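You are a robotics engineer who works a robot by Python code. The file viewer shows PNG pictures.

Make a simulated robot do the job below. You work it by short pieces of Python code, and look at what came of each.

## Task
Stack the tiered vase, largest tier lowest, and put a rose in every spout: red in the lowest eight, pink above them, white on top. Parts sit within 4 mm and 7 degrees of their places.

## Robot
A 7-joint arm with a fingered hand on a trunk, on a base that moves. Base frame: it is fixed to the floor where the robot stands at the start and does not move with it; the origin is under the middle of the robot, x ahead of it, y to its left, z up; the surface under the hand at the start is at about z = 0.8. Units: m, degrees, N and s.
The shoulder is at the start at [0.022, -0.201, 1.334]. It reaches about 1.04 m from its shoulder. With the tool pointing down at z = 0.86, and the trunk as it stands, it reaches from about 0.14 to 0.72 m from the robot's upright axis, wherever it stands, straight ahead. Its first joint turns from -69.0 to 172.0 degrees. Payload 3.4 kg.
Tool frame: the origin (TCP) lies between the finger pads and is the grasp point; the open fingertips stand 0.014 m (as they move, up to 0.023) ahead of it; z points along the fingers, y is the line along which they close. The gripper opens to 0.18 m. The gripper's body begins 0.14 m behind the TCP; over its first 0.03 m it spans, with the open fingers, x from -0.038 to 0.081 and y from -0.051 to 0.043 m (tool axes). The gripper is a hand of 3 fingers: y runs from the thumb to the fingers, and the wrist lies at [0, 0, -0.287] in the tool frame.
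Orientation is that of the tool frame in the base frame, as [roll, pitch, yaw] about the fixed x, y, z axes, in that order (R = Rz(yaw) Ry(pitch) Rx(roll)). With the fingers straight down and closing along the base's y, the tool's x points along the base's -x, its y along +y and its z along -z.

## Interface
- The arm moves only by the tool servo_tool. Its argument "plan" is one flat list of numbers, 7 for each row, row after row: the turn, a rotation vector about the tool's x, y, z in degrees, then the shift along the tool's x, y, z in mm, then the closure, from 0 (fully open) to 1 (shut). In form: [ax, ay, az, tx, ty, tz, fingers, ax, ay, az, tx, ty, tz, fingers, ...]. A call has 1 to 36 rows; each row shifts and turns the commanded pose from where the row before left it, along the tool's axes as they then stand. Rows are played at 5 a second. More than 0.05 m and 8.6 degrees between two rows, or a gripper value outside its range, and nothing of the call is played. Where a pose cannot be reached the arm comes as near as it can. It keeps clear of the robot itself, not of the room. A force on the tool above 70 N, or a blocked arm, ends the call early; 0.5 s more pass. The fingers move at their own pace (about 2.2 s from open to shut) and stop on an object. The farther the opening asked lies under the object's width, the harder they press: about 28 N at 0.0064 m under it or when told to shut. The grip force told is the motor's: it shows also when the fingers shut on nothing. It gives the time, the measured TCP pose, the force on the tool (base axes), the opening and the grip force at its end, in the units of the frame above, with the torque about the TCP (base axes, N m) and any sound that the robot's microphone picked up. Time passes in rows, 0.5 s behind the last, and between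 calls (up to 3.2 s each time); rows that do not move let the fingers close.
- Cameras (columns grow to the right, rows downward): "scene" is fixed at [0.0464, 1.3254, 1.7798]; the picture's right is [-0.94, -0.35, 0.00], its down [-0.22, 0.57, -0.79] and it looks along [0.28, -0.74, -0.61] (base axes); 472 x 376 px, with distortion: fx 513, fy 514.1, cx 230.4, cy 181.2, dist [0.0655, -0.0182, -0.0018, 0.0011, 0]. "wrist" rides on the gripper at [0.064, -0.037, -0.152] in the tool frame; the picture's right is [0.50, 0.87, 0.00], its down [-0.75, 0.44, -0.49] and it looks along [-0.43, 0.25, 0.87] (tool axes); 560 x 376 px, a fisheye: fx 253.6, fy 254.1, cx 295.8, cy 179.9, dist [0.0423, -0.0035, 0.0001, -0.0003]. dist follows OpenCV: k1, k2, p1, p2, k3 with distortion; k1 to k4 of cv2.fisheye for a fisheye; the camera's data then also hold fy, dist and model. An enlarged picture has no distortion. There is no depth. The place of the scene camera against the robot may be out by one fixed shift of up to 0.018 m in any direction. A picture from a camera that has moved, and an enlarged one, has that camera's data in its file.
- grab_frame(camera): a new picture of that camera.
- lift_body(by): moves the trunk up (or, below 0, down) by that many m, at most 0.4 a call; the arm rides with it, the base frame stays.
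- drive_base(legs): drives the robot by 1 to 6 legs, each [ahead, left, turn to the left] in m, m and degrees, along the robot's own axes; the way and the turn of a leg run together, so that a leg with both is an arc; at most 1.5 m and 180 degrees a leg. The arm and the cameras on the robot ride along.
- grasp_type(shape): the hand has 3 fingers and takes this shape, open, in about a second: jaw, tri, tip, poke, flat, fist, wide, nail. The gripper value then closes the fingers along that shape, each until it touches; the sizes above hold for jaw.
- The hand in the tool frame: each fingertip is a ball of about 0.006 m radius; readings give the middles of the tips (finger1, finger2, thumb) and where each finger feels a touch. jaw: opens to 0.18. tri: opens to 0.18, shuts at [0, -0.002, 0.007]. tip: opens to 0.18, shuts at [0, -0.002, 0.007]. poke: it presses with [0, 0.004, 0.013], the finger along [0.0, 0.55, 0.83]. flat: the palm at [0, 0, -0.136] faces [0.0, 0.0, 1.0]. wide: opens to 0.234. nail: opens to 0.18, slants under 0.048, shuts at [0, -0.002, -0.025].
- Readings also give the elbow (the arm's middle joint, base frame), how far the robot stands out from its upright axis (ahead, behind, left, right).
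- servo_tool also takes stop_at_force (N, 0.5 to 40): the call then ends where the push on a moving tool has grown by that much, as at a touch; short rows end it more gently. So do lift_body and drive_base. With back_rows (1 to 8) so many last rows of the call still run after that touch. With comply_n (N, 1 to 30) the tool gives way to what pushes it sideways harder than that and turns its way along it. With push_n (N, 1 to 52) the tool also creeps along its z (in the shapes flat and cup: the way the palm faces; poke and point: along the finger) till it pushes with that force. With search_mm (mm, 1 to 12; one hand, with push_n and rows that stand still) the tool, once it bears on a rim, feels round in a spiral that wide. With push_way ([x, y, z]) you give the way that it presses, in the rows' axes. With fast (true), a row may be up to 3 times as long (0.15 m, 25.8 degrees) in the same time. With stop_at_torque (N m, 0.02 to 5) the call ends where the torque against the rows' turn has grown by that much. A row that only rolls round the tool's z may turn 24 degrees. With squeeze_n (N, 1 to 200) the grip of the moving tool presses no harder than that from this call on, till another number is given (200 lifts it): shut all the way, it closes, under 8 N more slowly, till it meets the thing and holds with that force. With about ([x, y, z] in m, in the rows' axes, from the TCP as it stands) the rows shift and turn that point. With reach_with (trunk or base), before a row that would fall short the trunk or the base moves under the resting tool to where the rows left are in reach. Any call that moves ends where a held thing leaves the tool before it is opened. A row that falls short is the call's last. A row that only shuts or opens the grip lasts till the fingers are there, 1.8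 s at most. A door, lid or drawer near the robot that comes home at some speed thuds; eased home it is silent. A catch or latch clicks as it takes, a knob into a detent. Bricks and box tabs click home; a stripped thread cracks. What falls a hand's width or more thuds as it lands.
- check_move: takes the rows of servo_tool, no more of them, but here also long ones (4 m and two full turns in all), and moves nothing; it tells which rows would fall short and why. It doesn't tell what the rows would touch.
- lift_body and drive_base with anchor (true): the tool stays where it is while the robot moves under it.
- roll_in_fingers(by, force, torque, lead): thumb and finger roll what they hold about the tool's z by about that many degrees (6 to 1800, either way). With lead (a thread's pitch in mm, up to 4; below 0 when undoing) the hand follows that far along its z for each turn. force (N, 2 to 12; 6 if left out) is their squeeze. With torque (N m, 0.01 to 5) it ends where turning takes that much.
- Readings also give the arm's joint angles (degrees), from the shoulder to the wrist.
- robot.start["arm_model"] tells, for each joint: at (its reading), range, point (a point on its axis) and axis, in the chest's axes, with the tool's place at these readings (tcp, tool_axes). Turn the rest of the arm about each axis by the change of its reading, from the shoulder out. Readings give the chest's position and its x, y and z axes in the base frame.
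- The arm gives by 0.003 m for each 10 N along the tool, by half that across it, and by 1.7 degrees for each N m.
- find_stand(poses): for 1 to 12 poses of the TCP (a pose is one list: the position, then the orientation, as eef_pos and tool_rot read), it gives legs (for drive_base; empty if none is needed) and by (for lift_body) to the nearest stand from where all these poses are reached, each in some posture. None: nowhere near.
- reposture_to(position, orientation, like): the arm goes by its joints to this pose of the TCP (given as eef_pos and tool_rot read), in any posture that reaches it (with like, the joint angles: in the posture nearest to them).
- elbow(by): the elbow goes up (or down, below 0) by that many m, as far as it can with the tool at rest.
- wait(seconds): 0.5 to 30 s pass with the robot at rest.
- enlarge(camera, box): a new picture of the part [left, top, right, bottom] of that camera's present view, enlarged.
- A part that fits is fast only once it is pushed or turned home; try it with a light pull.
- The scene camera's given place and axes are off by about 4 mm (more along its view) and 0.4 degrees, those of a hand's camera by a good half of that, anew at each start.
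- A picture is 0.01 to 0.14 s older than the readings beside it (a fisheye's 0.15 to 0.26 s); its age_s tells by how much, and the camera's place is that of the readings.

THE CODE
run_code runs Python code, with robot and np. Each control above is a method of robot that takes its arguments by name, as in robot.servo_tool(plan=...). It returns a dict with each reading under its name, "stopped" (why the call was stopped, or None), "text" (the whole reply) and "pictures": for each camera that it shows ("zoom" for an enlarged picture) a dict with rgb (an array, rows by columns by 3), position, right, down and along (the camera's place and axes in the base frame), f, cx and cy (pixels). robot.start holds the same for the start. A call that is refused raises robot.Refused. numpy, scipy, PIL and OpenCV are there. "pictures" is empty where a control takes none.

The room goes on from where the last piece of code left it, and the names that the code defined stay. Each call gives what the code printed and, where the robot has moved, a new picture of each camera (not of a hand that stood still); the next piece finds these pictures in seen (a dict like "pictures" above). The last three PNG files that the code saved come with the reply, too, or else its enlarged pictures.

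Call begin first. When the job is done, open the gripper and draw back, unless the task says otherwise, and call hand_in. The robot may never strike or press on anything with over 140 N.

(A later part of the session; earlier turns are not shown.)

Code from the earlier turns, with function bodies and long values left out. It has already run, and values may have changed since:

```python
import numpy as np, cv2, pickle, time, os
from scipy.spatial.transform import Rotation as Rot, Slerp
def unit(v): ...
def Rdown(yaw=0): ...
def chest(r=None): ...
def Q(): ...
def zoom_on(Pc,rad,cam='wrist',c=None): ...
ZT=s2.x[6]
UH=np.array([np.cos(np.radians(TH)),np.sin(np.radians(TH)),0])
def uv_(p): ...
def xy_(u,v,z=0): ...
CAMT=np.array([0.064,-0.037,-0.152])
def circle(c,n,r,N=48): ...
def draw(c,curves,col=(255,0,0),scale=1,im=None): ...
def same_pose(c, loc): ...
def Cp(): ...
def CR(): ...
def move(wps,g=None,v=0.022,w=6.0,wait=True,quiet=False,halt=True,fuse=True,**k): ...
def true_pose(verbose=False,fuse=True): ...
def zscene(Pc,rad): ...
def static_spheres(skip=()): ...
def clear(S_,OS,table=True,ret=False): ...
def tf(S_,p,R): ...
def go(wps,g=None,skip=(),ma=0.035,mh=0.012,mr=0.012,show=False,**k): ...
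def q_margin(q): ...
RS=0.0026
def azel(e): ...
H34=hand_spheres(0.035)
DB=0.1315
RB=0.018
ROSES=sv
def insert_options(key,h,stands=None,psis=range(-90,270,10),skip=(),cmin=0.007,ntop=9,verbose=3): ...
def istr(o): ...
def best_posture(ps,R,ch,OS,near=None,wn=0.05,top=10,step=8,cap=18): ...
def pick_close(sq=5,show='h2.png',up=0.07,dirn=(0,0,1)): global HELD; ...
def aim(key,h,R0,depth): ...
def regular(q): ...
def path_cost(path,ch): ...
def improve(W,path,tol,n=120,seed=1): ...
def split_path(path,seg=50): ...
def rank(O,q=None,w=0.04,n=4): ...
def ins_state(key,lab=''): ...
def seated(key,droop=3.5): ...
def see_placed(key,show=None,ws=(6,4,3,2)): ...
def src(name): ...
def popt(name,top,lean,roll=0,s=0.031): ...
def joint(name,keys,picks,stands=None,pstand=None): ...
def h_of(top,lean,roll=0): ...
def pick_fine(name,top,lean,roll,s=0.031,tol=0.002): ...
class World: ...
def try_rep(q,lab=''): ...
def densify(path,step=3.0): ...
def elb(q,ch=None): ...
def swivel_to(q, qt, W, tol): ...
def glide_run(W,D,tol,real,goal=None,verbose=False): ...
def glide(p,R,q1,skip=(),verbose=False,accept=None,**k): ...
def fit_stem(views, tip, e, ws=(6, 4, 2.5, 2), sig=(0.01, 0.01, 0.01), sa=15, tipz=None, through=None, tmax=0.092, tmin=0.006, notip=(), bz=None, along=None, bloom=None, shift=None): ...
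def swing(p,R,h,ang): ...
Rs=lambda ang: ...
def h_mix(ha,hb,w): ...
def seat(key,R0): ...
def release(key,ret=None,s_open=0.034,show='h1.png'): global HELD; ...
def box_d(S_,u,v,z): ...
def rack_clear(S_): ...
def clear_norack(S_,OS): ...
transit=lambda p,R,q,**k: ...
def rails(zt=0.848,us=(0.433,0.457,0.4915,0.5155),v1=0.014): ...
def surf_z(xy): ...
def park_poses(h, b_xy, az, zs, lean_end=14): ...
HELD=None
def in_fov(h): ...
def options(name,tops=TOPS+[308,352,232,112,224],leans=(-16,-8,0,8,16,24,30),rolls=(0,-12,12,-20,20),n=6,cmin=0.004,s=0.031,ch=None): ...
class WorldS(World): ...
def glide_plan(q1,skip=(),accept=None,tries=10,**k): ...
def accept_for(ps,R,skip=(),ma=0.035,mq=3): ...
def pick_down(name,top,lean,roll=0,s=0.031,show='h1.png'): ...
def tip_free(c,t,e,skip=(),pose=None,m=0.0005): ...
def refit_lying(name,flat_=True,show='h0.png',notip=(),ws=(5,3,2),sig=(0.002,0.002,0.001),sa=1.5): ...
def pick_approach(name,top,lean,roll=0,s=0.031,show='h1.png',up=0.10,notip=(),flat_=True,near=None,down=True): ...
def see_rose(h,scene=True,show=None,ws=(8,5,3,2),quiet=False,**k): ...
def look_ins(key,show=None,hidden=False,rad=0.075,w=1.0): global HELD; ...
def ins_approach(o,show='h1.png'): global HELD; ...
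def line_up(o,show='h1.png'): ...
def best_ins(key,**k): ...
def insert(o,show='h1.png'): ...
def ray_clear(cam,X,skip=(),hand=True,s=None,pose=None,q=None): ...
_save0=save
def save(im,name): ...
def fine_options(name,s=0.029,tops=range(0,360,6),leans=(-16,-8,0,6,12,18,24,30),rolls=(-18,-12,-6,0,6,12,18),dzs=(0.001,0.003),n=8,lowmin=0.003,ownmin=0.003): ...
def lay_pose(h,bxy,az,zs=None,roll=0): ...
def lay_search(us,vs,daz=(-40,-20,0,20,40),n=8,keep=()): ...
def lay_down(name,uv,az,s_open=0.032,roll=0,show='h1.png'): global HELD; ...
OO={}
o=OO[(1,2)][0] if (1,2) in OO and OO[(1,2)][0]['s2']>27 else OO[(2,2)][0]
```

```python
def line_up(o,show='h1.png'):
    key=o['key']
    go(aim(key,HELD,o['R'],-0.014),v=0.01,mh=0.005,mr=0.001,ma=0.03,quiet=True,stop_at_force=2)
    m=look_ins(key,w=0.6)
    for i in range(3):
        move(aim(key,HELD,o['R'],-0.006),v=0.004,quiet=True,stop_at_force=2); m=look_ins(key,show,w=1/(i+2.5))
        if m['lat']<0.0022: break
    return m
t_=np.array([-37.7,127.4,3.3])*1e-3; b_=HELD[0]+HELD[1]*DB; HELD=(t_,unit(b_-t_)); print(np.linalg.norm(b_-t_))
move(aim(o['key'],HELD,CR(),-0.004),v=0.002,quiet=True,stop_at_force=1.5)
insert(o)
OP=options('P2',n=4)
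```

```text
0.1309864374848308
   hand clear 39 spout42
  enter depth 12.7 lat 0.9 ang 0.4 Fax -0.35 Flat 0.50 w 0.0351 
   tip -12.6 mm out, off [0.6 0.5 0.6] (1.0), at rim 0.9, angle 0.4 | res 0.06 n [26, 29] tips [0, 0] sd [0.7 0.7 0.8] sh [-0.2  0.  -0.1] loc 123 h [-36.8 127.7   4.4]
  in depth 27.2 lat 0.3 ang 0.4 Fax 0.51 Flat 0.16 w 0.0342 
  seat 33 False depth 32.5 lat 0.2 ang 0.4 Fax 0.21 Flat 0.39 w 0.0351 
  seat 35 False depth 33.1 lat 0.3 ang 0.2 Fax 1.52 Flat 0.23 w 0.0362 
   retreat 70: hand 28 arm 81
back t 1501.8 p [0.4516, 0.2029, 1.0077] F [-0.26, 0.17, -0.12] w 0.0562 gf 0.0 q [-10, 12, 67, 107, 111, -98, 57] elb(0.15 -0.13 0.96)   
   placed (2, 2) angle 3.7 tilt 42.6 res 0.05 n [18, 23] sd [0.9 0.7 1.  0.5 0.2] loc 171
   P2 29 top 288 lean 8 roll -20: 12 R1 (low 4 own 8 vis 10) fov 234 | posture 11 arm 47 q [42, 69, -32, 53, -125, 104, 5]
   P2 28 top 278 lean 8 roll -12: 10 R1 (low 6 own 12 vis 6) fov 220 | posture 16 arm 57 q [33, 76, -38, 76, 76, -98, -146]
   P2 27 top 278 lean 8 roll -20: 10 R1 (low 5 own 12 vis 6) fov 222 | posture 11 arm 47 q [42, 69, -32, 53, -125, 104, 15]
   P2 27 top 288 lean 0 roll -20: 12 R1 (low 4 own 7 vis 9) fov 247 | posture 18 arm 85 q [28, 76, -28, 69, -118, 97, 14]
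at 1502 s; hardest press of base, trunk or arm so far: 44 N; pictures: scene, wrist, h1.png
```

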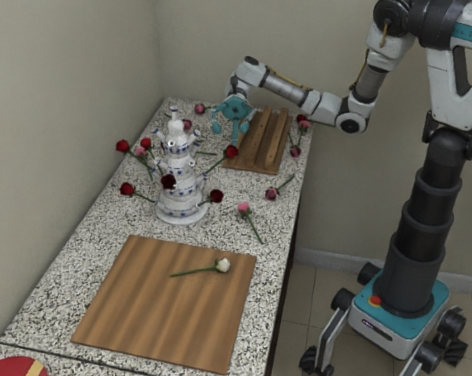

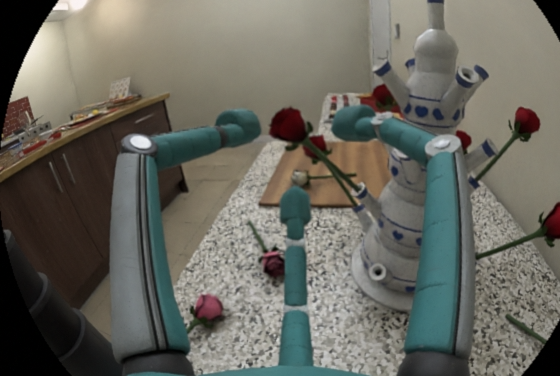

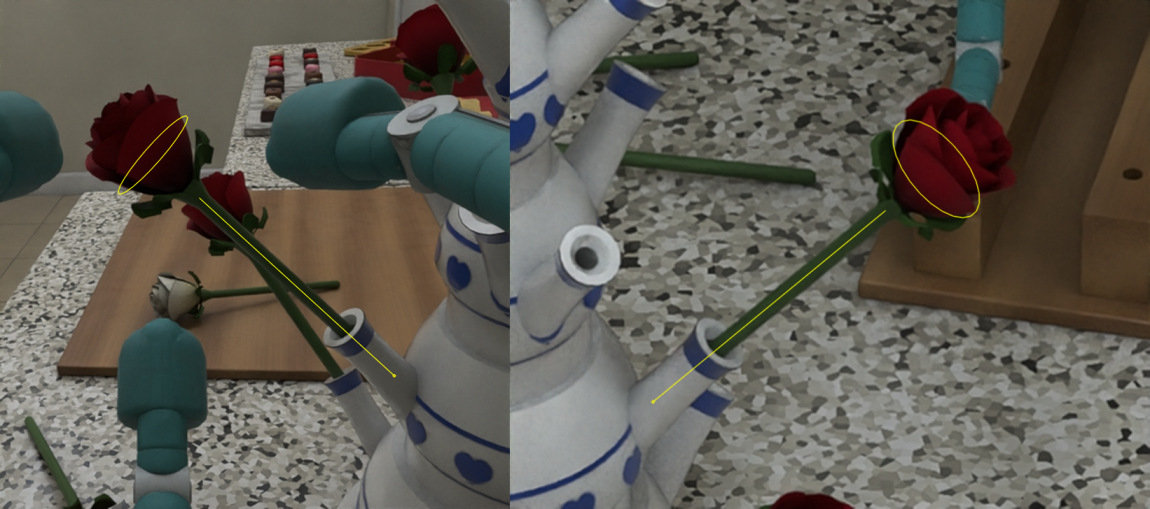

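```python
pick_approach('P2',278,8,-12)
```

```text
plan 0: 4 legs 45 steps worst 4 []
glide(28s) t 1519.8 p [0.6961, 0.1, 0.9218] F [0.24, -0.28, 0.33] w 0.0489 gf 0.1 q [26, 76, -28, 78, 74, -100, -145] elb(0.44 -0.15 1.24)   
   refit: bloom shift [-0.3 -0.1 -0.1] no tip in () {'res': 0.05, 'n': [29, 22], 'tips': [1, 1], 'sd': array([0.4, 0.2, 0.4, 0.2, 0.2]), 'wid': 5.5, 'sh': array([ 0.3,  0.2, -0.1])} loc 288
   clear 10 R1 low 6 own 12
err [-0.1  0.1  1.6] [ 0.2  0.  -0. ] t 1527.1 p [0.6891, 0.0776, 0.8242] F [0.47, -0.33, -0.08] w 0.0489 gf 0.0 q [18, 73, -30, 74, 72, -89, -146] elb(0.43 -0.15 1.20)   
   off by [-0.1  0.2 -1.1] loc 139
at 1529 s; hardest press of base, trunk or arm so far: 44 N; pictures: scene, wrist, h0.png, h1.png
```

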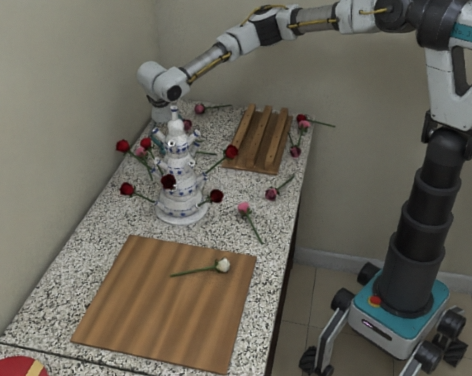

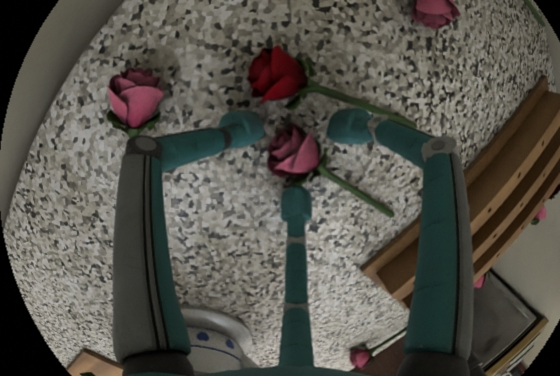

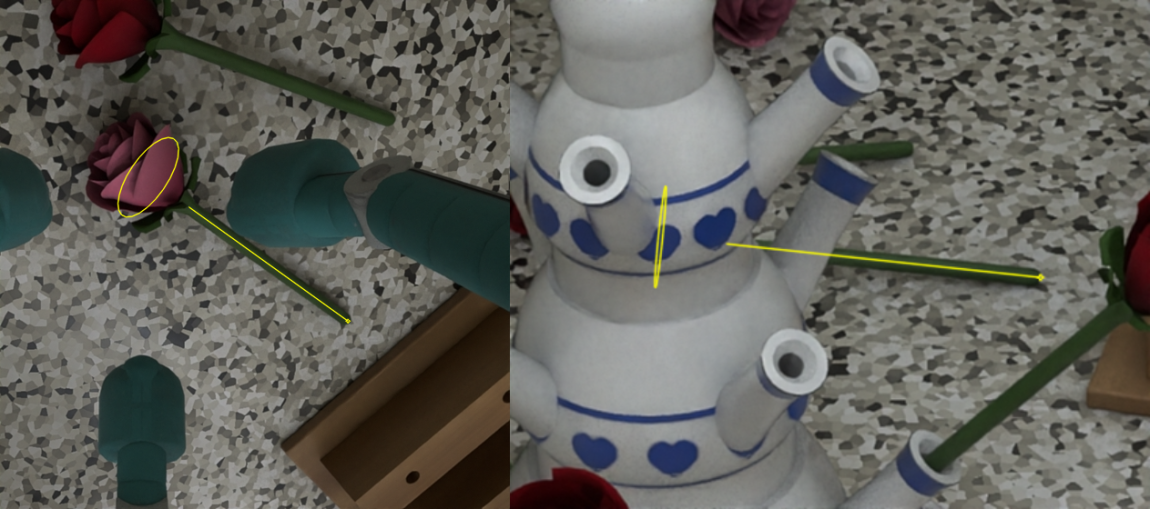

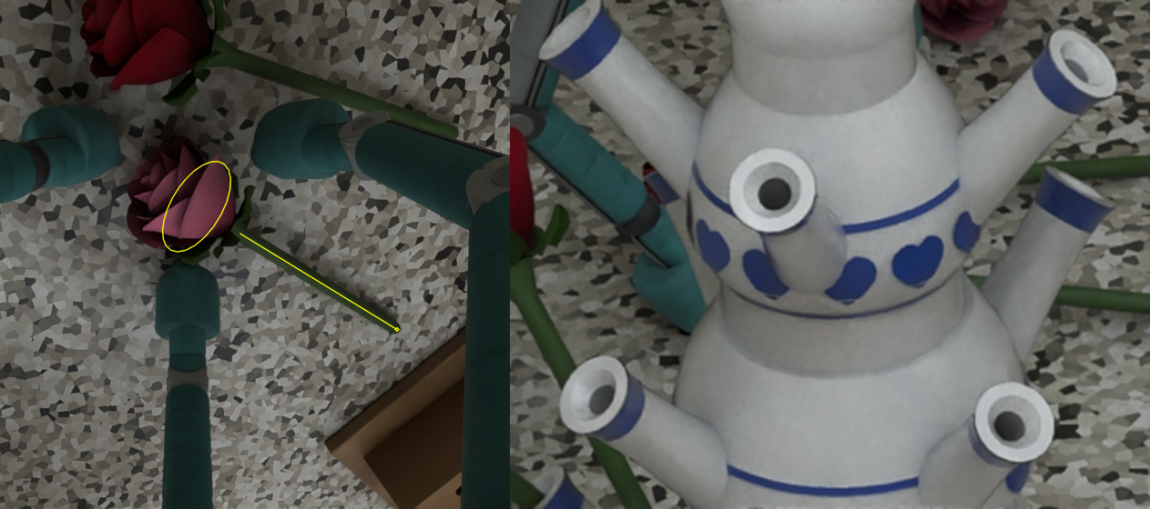

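```python
pick_close(dirn=-CR()[:,2],up=0.08,show='h1.png')
LS=lay_search(np.arange(0.58,0.72,0.015),np.arange(-0.24,0.0,0.02),daz=(-120,-100,-80,-60,-40,-20,0,20,40,60,80))
```

```text
closed t 1532.5 p [0.689, 0.0779, 0.8243] F [-0.28, 0.21, 0.05] w 0.035 gf 3.2 q [18, 73, -30, 74, 73, -88, -147] elb(0.43 -0.15 1.21)   touch 3
lifted t 1538.8 p [0.6953, 0.0966, 0.9018] F [0.11, -0.4, -0.36] w 0.0353 gf 3.7 q [24, 76, -28, 77, 74, -97, -146] elb(0.43 -0.15 1.23)   touch 3
   rose in hand: tip [-21.4 125.8  36.2] bloom [ 1.4 -0.1  5.9] res 0.05 n [32, 17] tips [1, 1] sd [0.4 0.2 0.4] sh [-0.  0. -0.] loc 248
u 0.61 v -0.20 az -61 hand 31 from blooms 86 own bloom 87 [   4.  108.  -69.   87.  143.  -33. -111.]
u 0.61 v -0.22 az -61 hand 31 from blooms 87 own bloom 88 [   6.  108.  -73.   85.  146.  -34. -116.]
u 0.61 v -0.20 az -81 hand 33 from blooms 86 own bloom 87 [  3. 109. -69.  89. 145. -28. -93.]
u 0.61 v -0.22 az -81 hand 33 from blooms 87 own bloom 88 [  5. 109. -73.  87. 149. -30. -98.]
u 0.61 v -0.02 az -21 hand 37 from blooms 113 own bloom 81 [ -12.  102.  -34.   96.  110.  -44. -110.]
u 0.61 v -0.02 az -41 hand 30 from blooms 113 own bloom 81 [-12. 104. -36.  97. 112. -39. -91.]
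u 0.61 v -0.02 az -81 hand 30 from blooms 113 own bloom 81 [-17. 108. -38. 102. 111. -28. -48.]
u 0.61 v -0.02 az -101 hand 37 from blooms 113 own bloom 81 [-22. 112. -38. 104. 108. -21. -23.]
at 1539 s; hardest press of base, trunk or arm so far: 44 N; pictures: scene, wrist, h1.png
```

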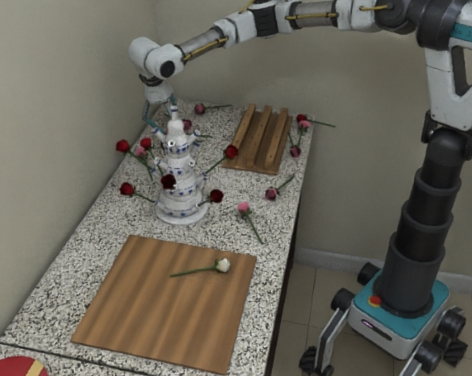

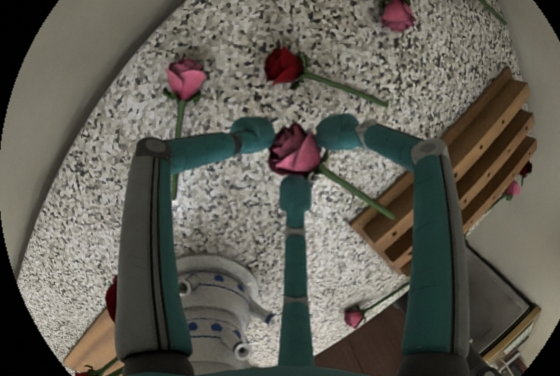

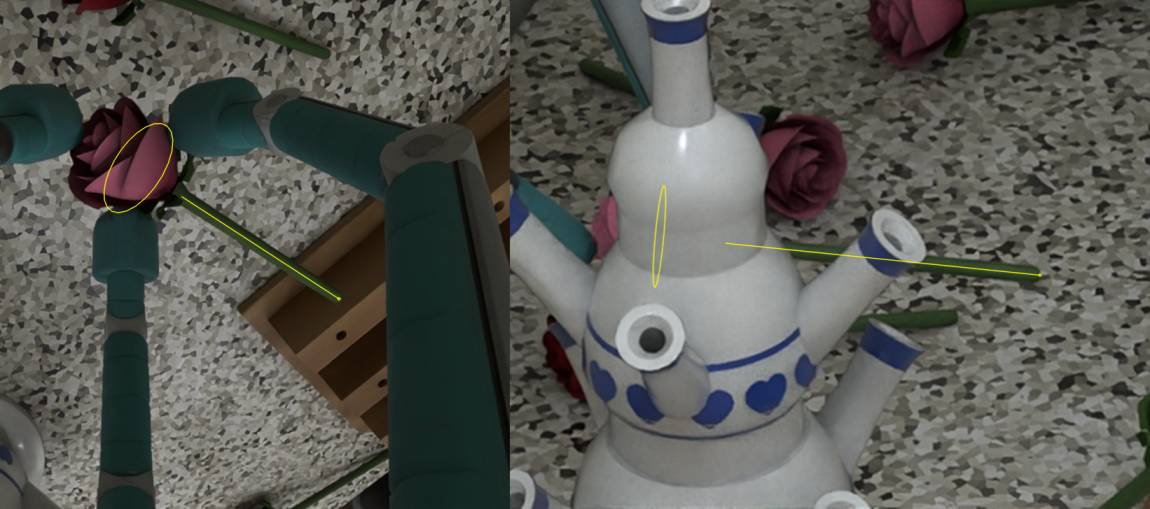

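```python
lay_down('P2',(0.61,-0.025),-70)
OP=options('R1',n=5)
J=joint('R1',[(1,2),(2,3)],[(x['top'],x['lean'],x['roll']) for x in OP[:3]])
```

```text
plan 0: 1 legs 16 steps worst 11 []
glide(13s) t 1545.5 p [0.6091, 0.0507, 0.9067] F [0.2, -0.16, -0.46] w 0.0331 gf 3.3 q [18, 111, -58, 107, 109, -43, -60] elb(0.39 -0.23 1.44)   touch 3
   rose in hand: tip [-22.8 125.2  37.1] bloom [-0.4 -0.6  6.1] res 0.05 n [32, 28] tips [1, 1] sd [0.2 0.4 0.4] sh [ 0.1  0.1 -0. ] loc 258
   release 0.8 mm up
   refit: bloom shift [ 4.   0.9 -0. ] no tip in (1,) {'res': 0.05, 'n': [29, 23], 'tips': [1, 0], 'sd': array([0.2, 0.4, 0.4, 0.2, 0.3]), 'wid': 5.6, 'sh': array([0., 0., 0.])} loc 270
   R1 30 top 270 lean 8 roll -12: 13 backwall (low 7 own 15 vis 4) fov 209 | posture 12 arm 85 q [63, 81, -77, 73, 81, -87, -158]
   R1 30 top 22 lean 8 roll -12: 22 P1 (low 7 own 13 vis 5) fov 216 | posture 21 arm 85 q [44, 79, -53, 72, 76, -91, 89]
   R1 30 top 12 lean 8 roll -12: 28 P1 (low 6 own 9 vis 9) fov 229 | posture 21 arm 85 q [43, 79, -52, 72, 76, -91, 99]
   R1 30 top 22 lean 0 roll 0: 25 P1 (low 11 own 12 vis 4) fov 230 | posture 19 arm 101 q [-18, 81, 14, 77, 82, -84, 81]
   R1 30 top 12 lean 0 roll 0: 31 P1 (low 11 own 8 vis 8) fov 244 | posture 20 arm 101 q [-17, 80, 14, 77, 81, -85, 91]
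R1 top 270 lean 8 roll -12: 13 backwall (low 7 own 15 vis 4) | posture 12 arm 85 q [63, 81, -77, 73, 81, -87, -158]
    32 (1, 2) stand None psi -20 score 38: hand 27 rack, posture 13 arm 54, scene 28, q [-28, 42, 51, 82, 139, -100, 55]
    32 (2, 3) stand None psi 190 score 38: hand 36 spout32, posture 18 arm 110, scene -12, q [-22, 115, -63, 126, -43, -93, 26]
   (2s)
R1 top 22 lean 8 roll -12: 22 P1 (low 7 own 13 vis 5) | posture 21 arm 85 q [44, 79, -53, 72, 76, -91, 89]
    31 (1, 2) stand None psi 220 score 38: hand 36 P6, posture 12 arm 114, scene 28, q [-39, -7, 10, 137, 82, 44, 8]
    33 (2, 3) stand None psi 220 score 39: hand 35 rack, posture 26 arm 101, scene -12, q [-26, 7, 63, 120, 109, -38, 26]
   (2s)
R1 top 12 lean 8 roll -12: 28 P1 (low 6 own 9 vis 9) | posture 21 arm 85 q [43, 79, -52, 72, 76, -91, 99]
    31 (1, 2) stand None psi 220 score 38: hand 29 P6, posture 12 arm 114, scene 28, q [-39, -7, 10, 137, 82, 44, 18]
    33 (2, 3) stand None psi 220 score 39: hand 35 rack, posture 26 arm 101, scene -12, q [-26, 7, 63, 120, 109, -38, 36]
   (2s)
at 1563 s; hardest press of base, trunk or arm so far: 44 N; pictures: scene, wrist, h1.png
```

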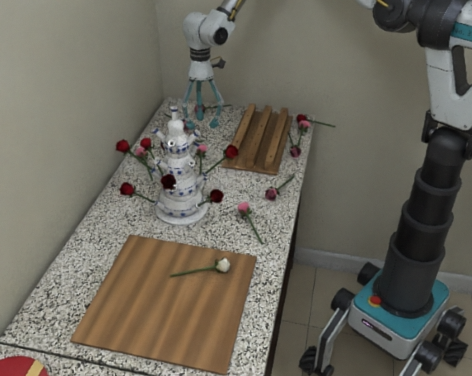

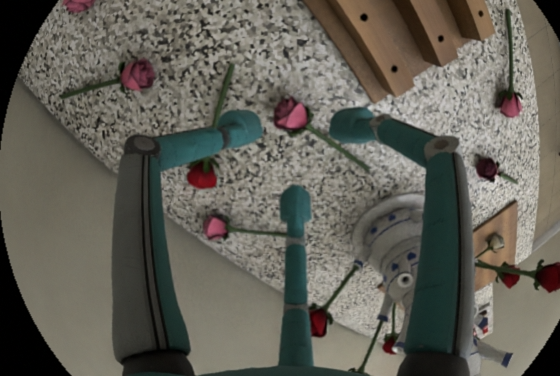

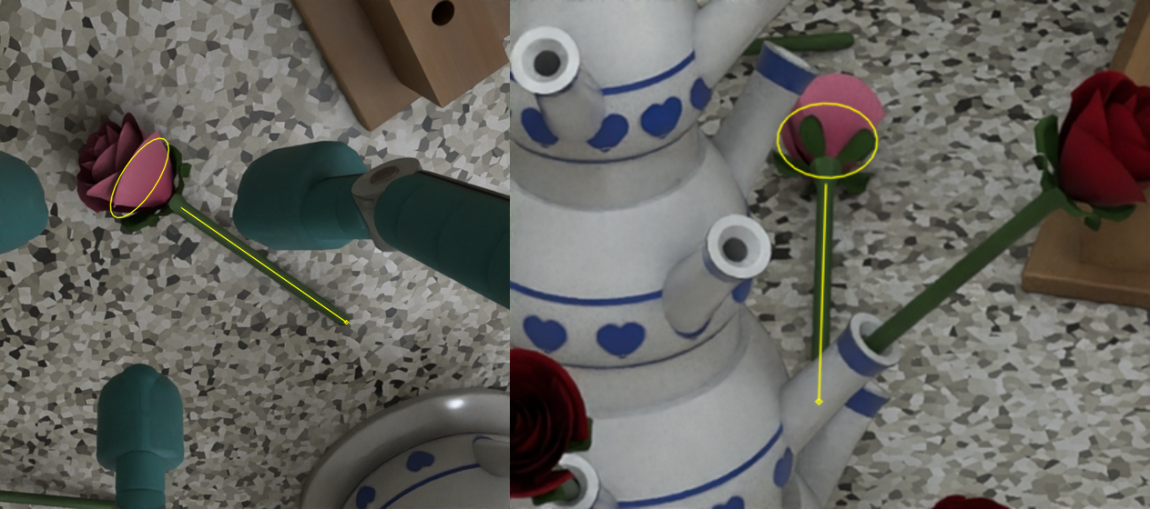

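```python
pick_approach('R1',14,8,-12)
```

```text
plan 0: 1 legs 28 steps worst 0 []
glide(17s) t 1573.5 p [0.7383, 0.0813, 0.9219] F [-0.22, 0.04, 0.08] w 0.0502 gf 0.1 q [37, 79, -44, 74, 75, -92, 97] elb(0.44 -0.15 1.26)   
   refit: bloom shift [-0.6 -0.3  0. ] no tip in () {'res': 0.05, 'n': [29, 8], 'tips': [1, 1], 'sd': array([0.3, 0.4, 0.4, 0.2, 0.3]), 'wid': 5.5, 'sh': array([-0.1, -0.1,  0. ])} loc 333
   clear 27 P1 low 6 own 10
err [-1.6 -0.5  0.5] [0.1 0.  0.3] t 1580.8 p [0.7394, 0.0582, 0.8254] F [0.08, 0.05, -0.1] w 0.0502 gf 0.1 q [31, 75, -49, 67, 75, -81, 96] elb(0.44 -0.14 1.23)   
   off by [ 0.7 -0.1  0.1] loc 289
at 1581 s; hardest press of base, trunk or arm so far: 44 N; pictures: scene, wrist, h0.png, h1.png
```

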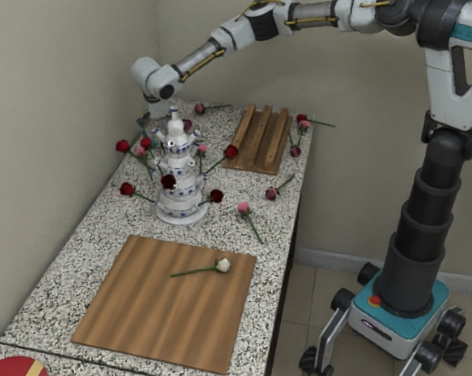

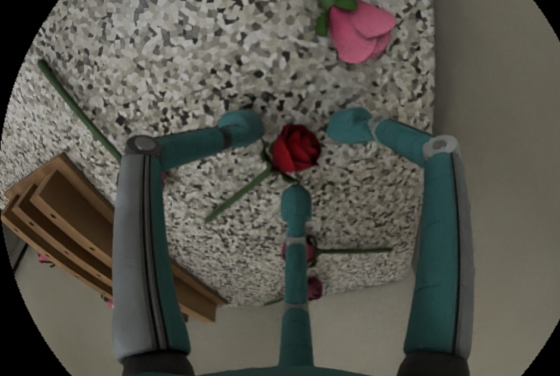

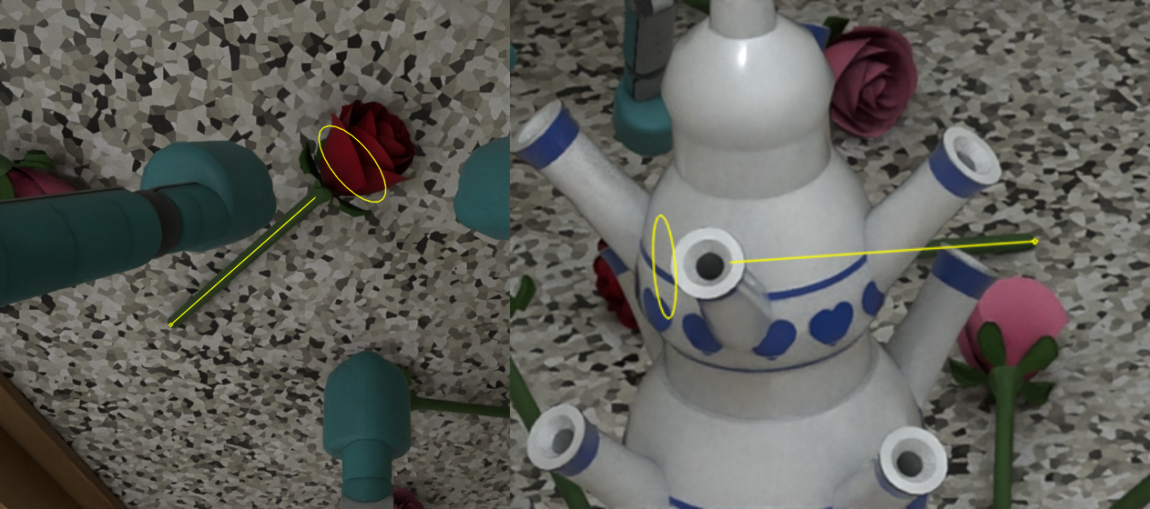

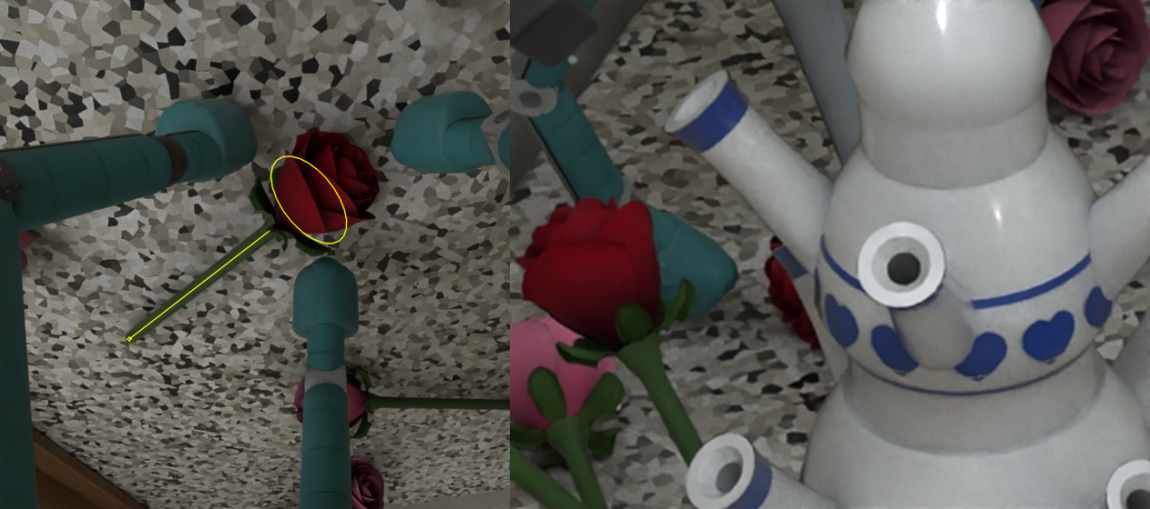

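```python
pick_close(dirn=-CR()[:,2],up=0.09,show=None)
O=best_ins((2,3)); o=O[0]
m=ins_approach(o)
```

```text
closed t 1584.1 p [0.7394, 0.0582, 0.8254] F [-0.22, -0.09, 0.33] w 0.0338 gf 5.2 q [31, 75, -49, 67, 75, -81, 96] elb(0.44 -0.14 1.23)   touch 3
lifted t 1590.6 p [0.7367, 0.081, 0.9132] F [0.12, -0.13, -0.21] w 0.0339 gf 4.6 q [37, 79, -46, 74, 75, -91, 98] elb(0.44 -0.15 1.26)   touch 3
   rose in hand: tip [-124.1  -34.2   36.2] bloom [-0.8  0.5  6.3] res 0.05 n [32, 18] tips [1, 1] sd [0.3 0.5 0.5] sh [-0.1 -0.1  0. ] loc 291
    34 (2, 3) stand None psi 220 score 39: hand 28 rack, posture 21 arm 87, scene -12, q [-18, 2, 68, 120, 104, -46, 35]
    32 (2, 3) stand None psi 180 score 36: hand 31 spout43, posture 16 arm 113, scene -12, q [-15, 114, -63, 133, -32, -90, -85]
    32 (2, 3) stand None psi 190 score 37: hand 35 spout43, posture 18 arm 100, scene -12, q [-32, 7, 36, 131, -13, -24, 148]
     plan 1: 5 legs 47 steps worst 3 ['stuck [154, 147, -120, 113, 131, -28, 23]']
  replan t 1610.3 p [0.7097, 0.3333, 1.1762] F [-0.3, 0.6, 0.0] w 0.0335 gf 5.0 q [75, 101, -72, 104, 97, -34, 57] elb(0.39 -0.25 1.32)   touch 3
     plan 0: 2 legs 46 steps worst -4 []
glide(86s) t 1630.0 p [0.6116, 0.1277, 1.0693] F [0.02, -0.25, -0.08] w 0.0339 gf 5.2 q [-19, 3, 67, 120, 105, -44, 34] elb(0.06 -0.15 0.96)   touch 3
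   rose in hand: tip [-124.9  -37.8   31.3] bloom [-0.6 -1.7  8.2] res 0.05 n [32, 26] tips [1, 0] sd [0.3 0.7 0.5] sh [0.1 0.1 0. ] loc 105
   tip 14.0 mm out, off [1.  3.1 2.2] (4.0), at rim 4.2, angle 1.1 | res 0.05 n [33, 10] tips [1, 0] sd [0.4 0.8 0.5] sh [-0.2 -0.1 -0. ] loc 89 h [-123.8  -37.9   32.7]
   tip 6.2 mm out, off [1.5 1.8 1.1] (2.6), at rim 2.7, angle 0.7 | res 0.05 n [33, 11] tips [1, 0] sd [0.4 0.8 0.5] sh [0. 0. 0.] loc 88 h [-124.   -36.2   33.4]
   tip 6.7 mm out, off [-1.1 -2.  -1.3] (2.6), at rim 2.8, angle 1.4 | res 0.07 n [33, 11] tips [1, 0] sd [0.4 0.8 0.5] sh [0.2 0.1 0. ] loc 90 h [-125.4  -35.8   30.7]
   tip 6.1 mm out, off [-0.2 -0.5 -0.3] (0.6), at rim 0.7, angle 0.7 | res 0.05 n [33, 11] tips [1, 0] sd [0.4 0.8 0.5] sh [0.1 0.  0. ] loc 94 h [-125.1  -35.1   31.2]
at 1641 s; hardest press of base, trunk or arm so far: 44 N; pictures: scene, wrist, h1.png
```

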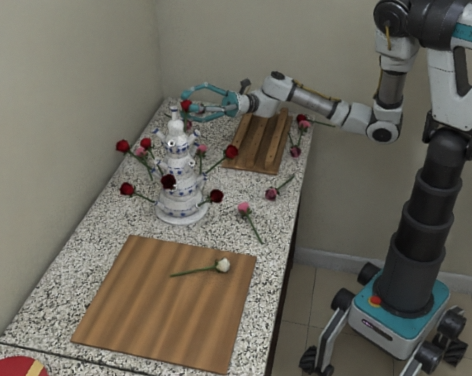

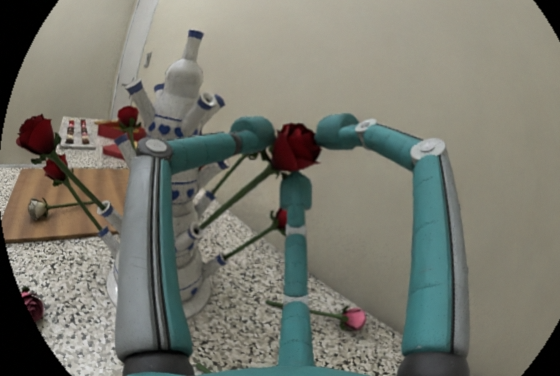

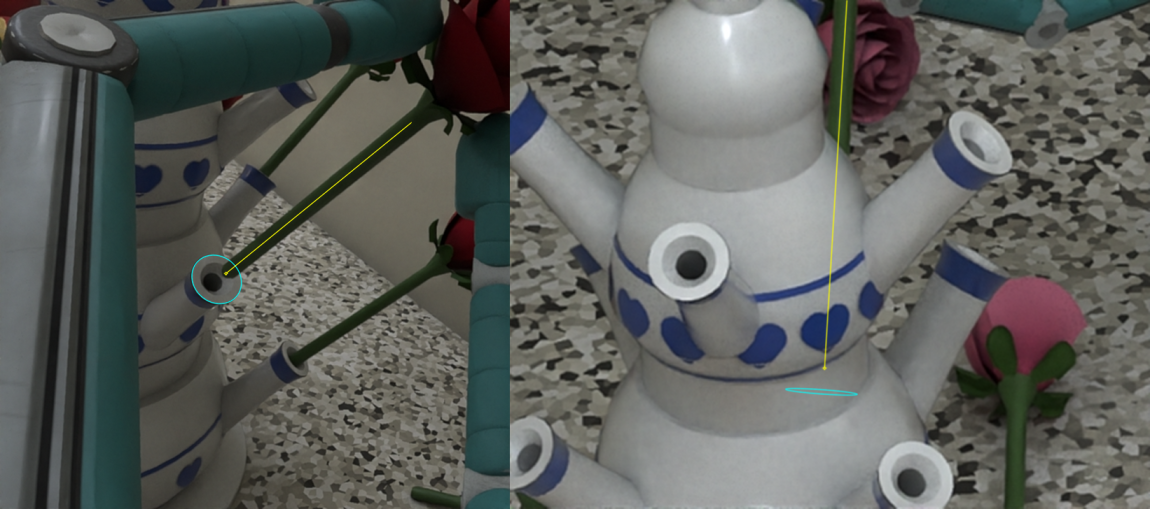

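```python
insert(o)
F8=fine_options('R8',n=5,s=0.028)
for n in ('R8','P8','P7'):
    r=ROSES[n]; print(n,uv_(r['tip'][:2]).round(3),uv_((r['tip']+r['e']*DB)[:2]).round(3))
```

```text
hand clear 26 rack
  enter depth 11.5 lat 1.4 ang 0.1 Fax -0.10 Flat 0.30 w 0.0333 
   tip -11.0 mm out, off [0.1 0.7 0.5] (0.9), at rim 1.0, angle 0.8 | res 0.05 n [29, 8] tips [0, 0] sd [1.3 1.  0.9] sh [-0.2 -0.1 -0. ] loc 89 h [-124.9  -37.    29.4]
  in depth 27.3 lat 0.7 ang 0.1 Fax -0.47 Flat 0.44 w 0.0333 
  seat 33 False depth 32.3 lat 1.3 ang 0.1 Fax 0.11 Flat 0.12 w 0.0333 
!! t 1653.7 p [0.5957, 0.1722, 1.0058] F [0.6, -1.1, 0.6] w 0.0342 gf 5.0 q [-13, -3, 65, 113, 108, -46, 20] elb(0.05 -0.10 0.94) stopped in row 5: the force on the tool changed by as much a  touch 3
  seat 35 True depth 33.5 lat 1.9 ang 0.0 Fax 1.72 Flat 0.26 w 0.0342 
   retreat 70: hand 8 arm 77
back t 1664.5 p [0.5559, 0.118, 0.9874] F [-0.18, 0.04, -0.05] w 0.0571 gf 0.2 q [-17, -8, 71, 114, 115, -53, 15] elb(0.01 -0.11 0.95)   
   placed (2, 3) angle 4.7 tilt 42.7 res 0.05 n [23, 5] sd [0.9 1.  1.  0.5 0.4] loc 118
   R8 6.8 top 108 lean 18 roll -6: -0 rack (low 3 own 3 vis 21) dz 1 fov 36
   R8 6.8 top 348 lean 18 roll -6: -0 rack (low 3 own 3 vis 5) dz 1 fov 231
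R8 [ 0.204 -0.322] [ 0.335 -0.316]
P8 [ 0.313 -0.128] [ 0.308 -0.258]
P7 [ 0.352 -0.207] [ 0.313 -0.082]
at 1665 s; hardest press of base, trunk or arm so far: 44 N; pictures: scene, wrist, h1.png
```

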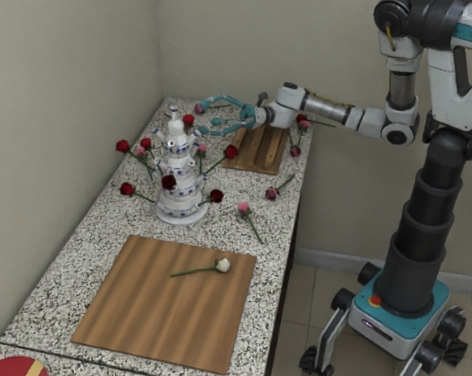

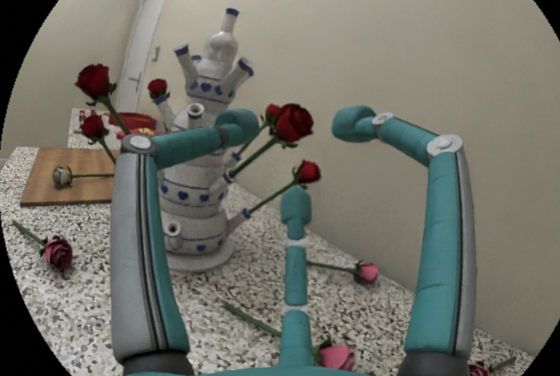

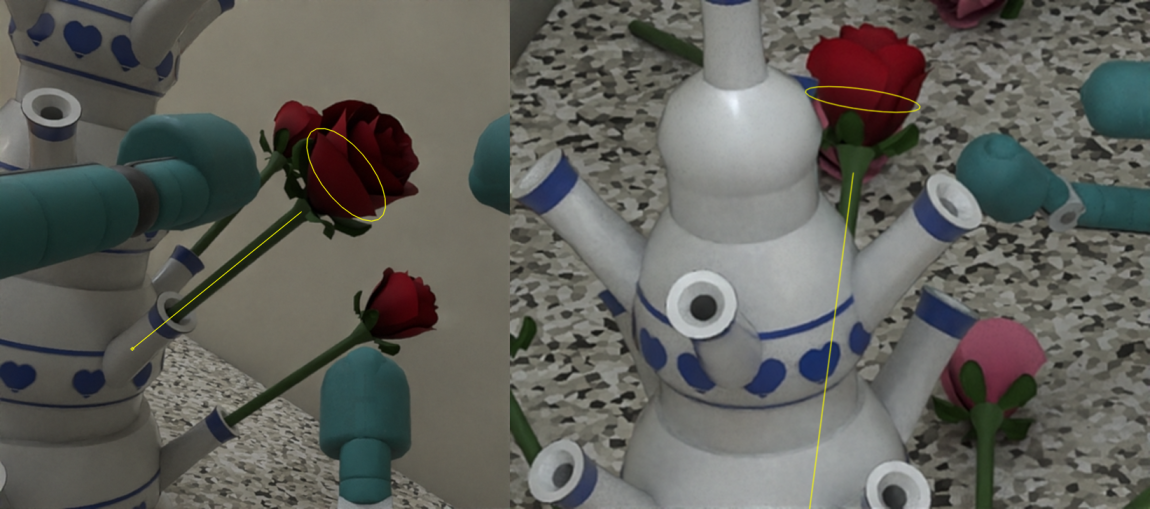

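```python
go((Cp()+[0,-0.01,0.07],CR()),mh=0.005,v=0.012,quiet=True,show=True)
OS=static_spheres(); best=None
for yaw in range(0,360,30):
    R=Rot.from_rotvec(np.radians(-12)*np.array([*UH[:2],0])).as_matrix()@Rdown(yaw); p=xy_(0.325,-0.25,0.93)
    c=clear(tf(H34,p,R),OS); b=best_posture([p],R,chest(),OS,near=Q(),wn=0.05,top=4)
    cam=p+R@CAMT; tg=xy_(0.31,-0.31,0.81); fv=in_fov((R.T@(tg-p),None))
    print(yaw,R[:,2].round(2),'%.0f %s'%(c[0]*1000,c[1]),'cam uv',uv_(cam[:2]).round(2),'fov %.0f'%fv,None if b is None else ('%.0f %.0f arm %.0f'%(b[0],b[1],b[4]*1000),b[2].round(0)))
```

```text
plan: arm 83 rack@0, hand 12 rack@0, rose 1000 @0, ikerr 0.2, q [-21, -6, 70, 124, 111, -47, 28] marg [45, 15, 77, 20, 50, 63, 144]
0 [ 0.03 -0.21 -0.98] 64 rack cam uv [ 0.26 -0.25] fov 90 ('2 12 arm 97', array([-10., 135., -96., 132., -59.,  -5., 123.]))
30 [ 0.03 -0.21 -0.98] 63 rack cam uv [ 0.28 -0.28] fov 82 ('11 18 arm 95', array([ 66.,  20., 106., 131., -67., -87., 154.]))
60 [ 0.03 -0.21 -0.98] 69 rack cam uv [ 0.32 -0.29] fov 83 ('11 18 arm 85', array([ 63.,  19., 106., 131., -66., -90., 126.]))
90 [ 0.03 -0.21 -0.98] 68 rack cam uv [ 0.35 -0.29] fov 92 ('2 12 arm 97', array([-10., 135., -96., 132., -59.,  -5.,  33.]))
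120 [ 0.03 -0.21 -0.98] 64 rack cam uv [ 0.38 -0.26] fov 107 ('2 12 arm 100', array([-12., 135., -94., 131., -64.,  -5.,   9.]))
150 [ 0.03 -0.21 -0.98] 63 rack cam uv [ 0.4  -0.23] fov 123 ('2 12 arm 100', array([-12., 135., -94., 131., -64.,  -5., -21.]))
180 [ 0.03 -0.21 -0.98] 69 rack cam uv [ 0.39 -0.19] fov 136 ('2 12 arm 100', array([-11., 135., -94., 131., -64.,  -5., -51.]))
210 [ 0.03 -0.21 -0.98] 68 rack cam uv [ 0.37 -0.16] fov 143 ('2 12 arm 100', array([-11., 135., -94., 131., -64.,  -5., -81.]))
240 [ 0.03 -0.21 -0.98] 64 rack cam uv [ 0.33 -0.15] fov 142 ('2 12 arm 136', array([  -6.,  135.,  -88.,  130., -103.,    6.,  -69.]))
270 [ 0.03 -0.21 -0.98] 63 rack cam uv [ 0.3  -0.15] fov 134 ('2 12 arm 136', array([  -6.,  135.,  -88.,  130., -103.,    6.,  -99.]))
300 [ 0.03 -0.21 -0.98] 69 rack cam uv [ 0.27 -0.17] fov 121 ('2 12 arm 90', array([  -6.,  135., -101.,  134.,  -39.,   -7.,  159.]))
330 [ 0.03 -0.21 -0.98] 68 rack cam uv [ 0.25 -0.21] fov 105 ('2 12 arm 97', array([-10., 135., -96., 132., -59.,  -5., 153.]))
at 1668 s; hardest press of base, trunk or arm so far: 44 N; pictures: scene, wrist
```

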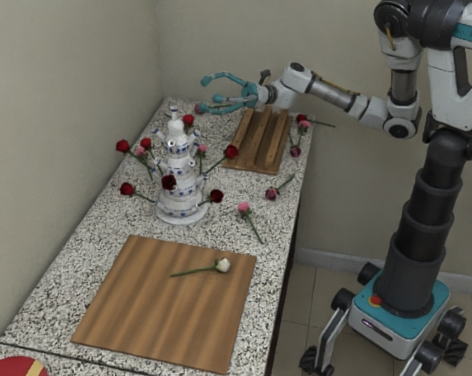

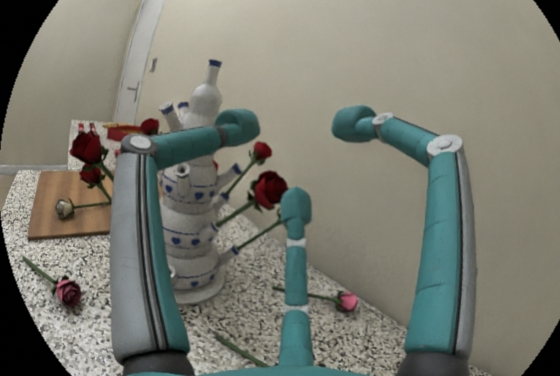

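```python
R=Rot.from_rotvec(np.radians(-12)*np.array([*UH[:2],0])).as_matrix()@Rdown(60); p=xy_(0.325,-0.25,0.93)
b=best_posture([p],R,chest(),OS,near=Q(),wn=0.05,top=4)
glide(p,R,b[2],accept=lambda q: q_margin(q).min()>6 and World().slack(q)>-0.005)
l=true_pose()[2]; print(l['nloc'])
tg=xy_(0.30,-0.29,0.81); c=same_pose(zoom_on(tg,0.115),l); cs=zscene(tg,0.11)
ims=[]
for i,v in enumerate([c,cs]):
    s_=1.3 if i==0 else 1.93; im=None
    im=draw(v,[np.array([xy_(0.372,v_,0.810) for v_ in (-0.325,-0.1)]),np.array([xy_(0.372,-0.325,0.81),xy_(0.5,-0.325,0.81)]),np.array([xy_(0.276,v_,ZT) for v_ in (-0.395,-0.1)]),np.array([xy_(u_,-0.395,ZT) for u_ in (0.2,0.5)])],(0,255,255),s_)
    for n in ('R8','P8','P7'):
        r=ROSES[n]; im=draw(v,[np.array([r['tip'],r['tip']+r['e']*0.105]),circle(r['tip']+r['e']*DB,r['e'],0.018)],(255,255,0),s_,im)
    ims.append(cv2.resize(im,(728 if i==0 else 914,728)))
_save0(np.hstack(ims),'h1.png')
```

```text
plan 0: 2 legs 44 steps worst 6 []
glide(29s) t 1686.8 p [0.3535, -0.2057, 0.9288] F [-0.13, -0.19, -0.07] w 0.0571 gf 0.0 q [61, 19, 106, 132, -65, -92, 126] elb(0.37 0.16 1.14)   
48
at 1687 s; hardest press of base, trunk or arm so far: 44 N; pictures: scene, wrist, h1.png
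```

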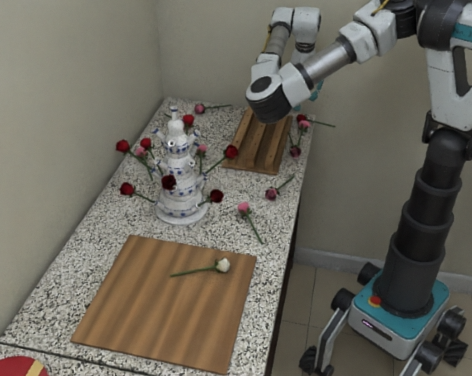

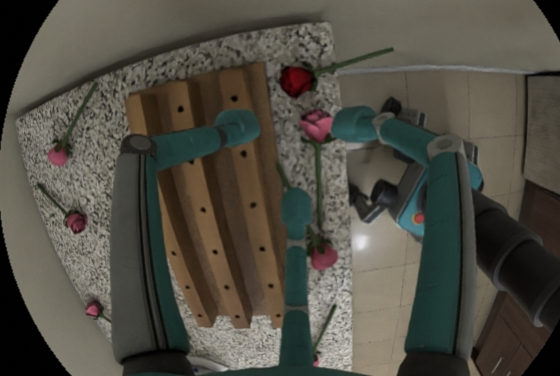

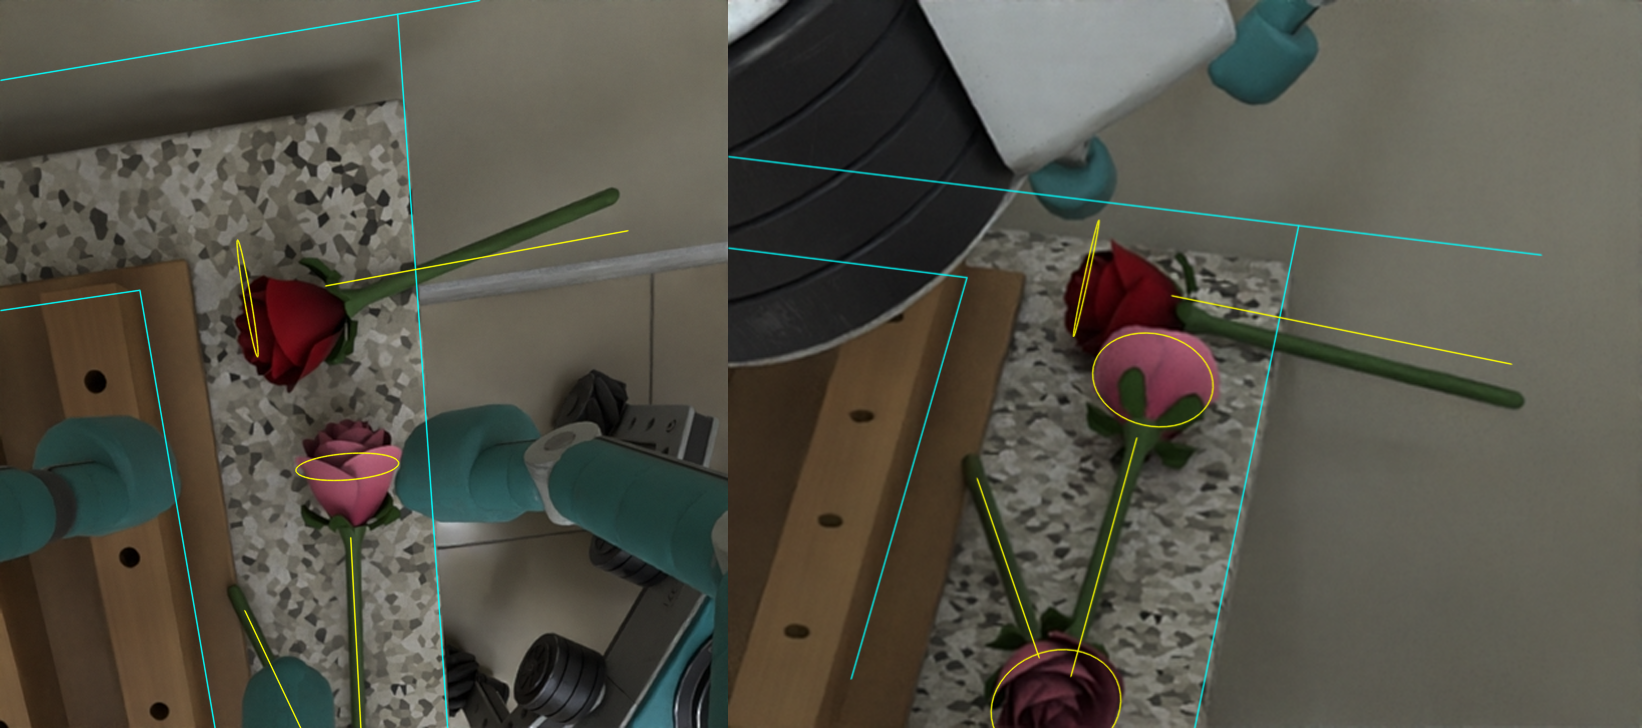

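```python
def ray_px(c,x,y):
    d=np.array(c['along'])+np.array(c['right'])*(x-c['cx'])/c['f']+np.array(c['down'])*(y-c['cy'])/c['f']; return np.array(c['position']),unit(d)
def tri2(a,b):
    A=np.zeros((3,3)); B=np.zeros(3)
    for o_,d in (a,b): M_=np.eye(3)-np.outer(d,d); A+=M_; B+=M_@o_
    X=np.linalg.solve(A,B); return X,[np.linalg.norm(np.cross(X-o_,d))*1000 for o_,d in (a,b)]
print(c['rgb'].shape,cs['rgb'].shape); kx=914/cs['rgb'].shape[1]; ky=728/cs['rgb'].shape[0]
T_=lambda w,s: tri2(ray_px(c,w[0]/1.3,w[1]/1.3),ray_px(cs,(s[0]-728)/kx,s[1]/ky))
a,ea=T_((616,193),(1523,402)); b_,eb=T_((365,297),(1210,322)); print(a,ea,b_,eb,np.linalg.norm(a-b_))
e=unit(b_-a); t,e,info=fit_stem([c,cs],a,e,ws=(6,4,3,2),shift=(1,0.0005)); print('R8',t,azel(e),info,'bloom',t+e*DB,uv_((t+e*DB)[:2])); fR8=(t,e)
r=ROSES['P8']; t,e,info=fit_stem([c,cs],r['tip'],r['e'],ws=(5,3,2),tmin=0.04,tmax=0.102,notip=(0,1),bz=(ZT+RB,0.0004),tipz=(ZT+RS,0.0005),along=0.0005,shift=(1,0.0005)); print('P8',t,azel(e),info,'bloom',t+e*DB,uv_((t+e*DB)[:2])); fP8=(t,e)
r=ROSES['P7']; t,e,info=fit_stem([c,cs],r['tip']-r['e']*0.007,r['e'],ws=(6,4,3,2),bz=(ZT+RB,0.001),shift=(1,0.0005)); print('P7',t,azel(e),info,'bloom',t+e*DB,uv_((t+e*DB)[:2])); fP7=(t,e)
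for w,s in [((95,381),(897,318)),((129,557),(862,415)),((160,711),(830,520)),((187,260),(1024,273))]:
    X,er=T_(w,s); print(uv_(X[:2]).round(4),X[2].round(4),np.round(er,1))
ims=[]
for i,v in enumerate([c,cs]):
    s_=1.3 if i==0 else 1.93; im=None
    for t,e in (fR8,fP8,fP7): im=draw(v,[np.array([t,t+e*0.105]),circle(t+e*DB,e,0.018)],(255,255,0),s_,im)
    ims.append(cv2.resize(im,(728 if i==0 else 914,728)))
save(np.hstack(ims),'h1.png')
```

```text
(560, 560, 3) (376, 472, 3)
[ 0.2399 -0.3103  0.7822] [np.float64(0.3054093738388329), np.float64(0.3054093738388557)] [ 0.332  -0.2727  0.8123] [np.float64(0.23200960630000145), np.float64(0.23200960629988737)] 0.10392252152784452
R8 [ 0.2401 -0.31    0.7826] (np.float64(21.857731296160413), np.float64(16.127248752779018)) {'res': 0.05, 'n': [29, 29], 'tips': [1, 1], 'sd': array([0.3, 0.2, 0.7, 0.2, 0.2]), 'wid': 5.4, 'sh': array([-0.3, -0.1,  0.1])} bloom [ 0.3573 -0.2629  0.8191] [ 0.3216 -0.3056]
P8 [ 0.3278 -0.0874  0.8044] (np.float64(-86.28446636764615), np.float64(6.866582923236289)) {'res': 0.05, 'n': [21, 19], 'tips': [0, 0], 'sd': array([0.3, 0.5, 0.5, 0.2, 0.3]), 'wid': 5.4, 'sh': array([0.1, 0. , 0. ])} bloom [ 0.3363 -0.2177  0.8201] [ 0.3063 -0.2581]
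P7 [ 0.3799 -0.1701  0.8102] (np.float64(114.50167382622608), np.float64(4.289914745920347)) {'res': 0.09, 'n': [10, 29], 'tips': [1, 1], 'sd': array([0.2, 0.3, 0.6, 0.2, 0.5]), 'wid': 4.6, 'sh': array([-1.9, -0.1, -0.1])} bloom [ 0.3255 -0.0508  0.82  ] [ 0.3165 -0.0912]
[ 0.3914 -0.2974] 0.8095 [2.2 2.2]
[ 0.3914 -0.2333] 0.8133 [1.3 1.3]
[ 0.3906 -0.1703] 0.8159 [0.9 0.9]
[ 0.3545 -0.3321] 0.8096 [0.5 0.5]
at 1687 s; hardest press of base, trunk or arm so far: 44 N; pictures: h1.png
```

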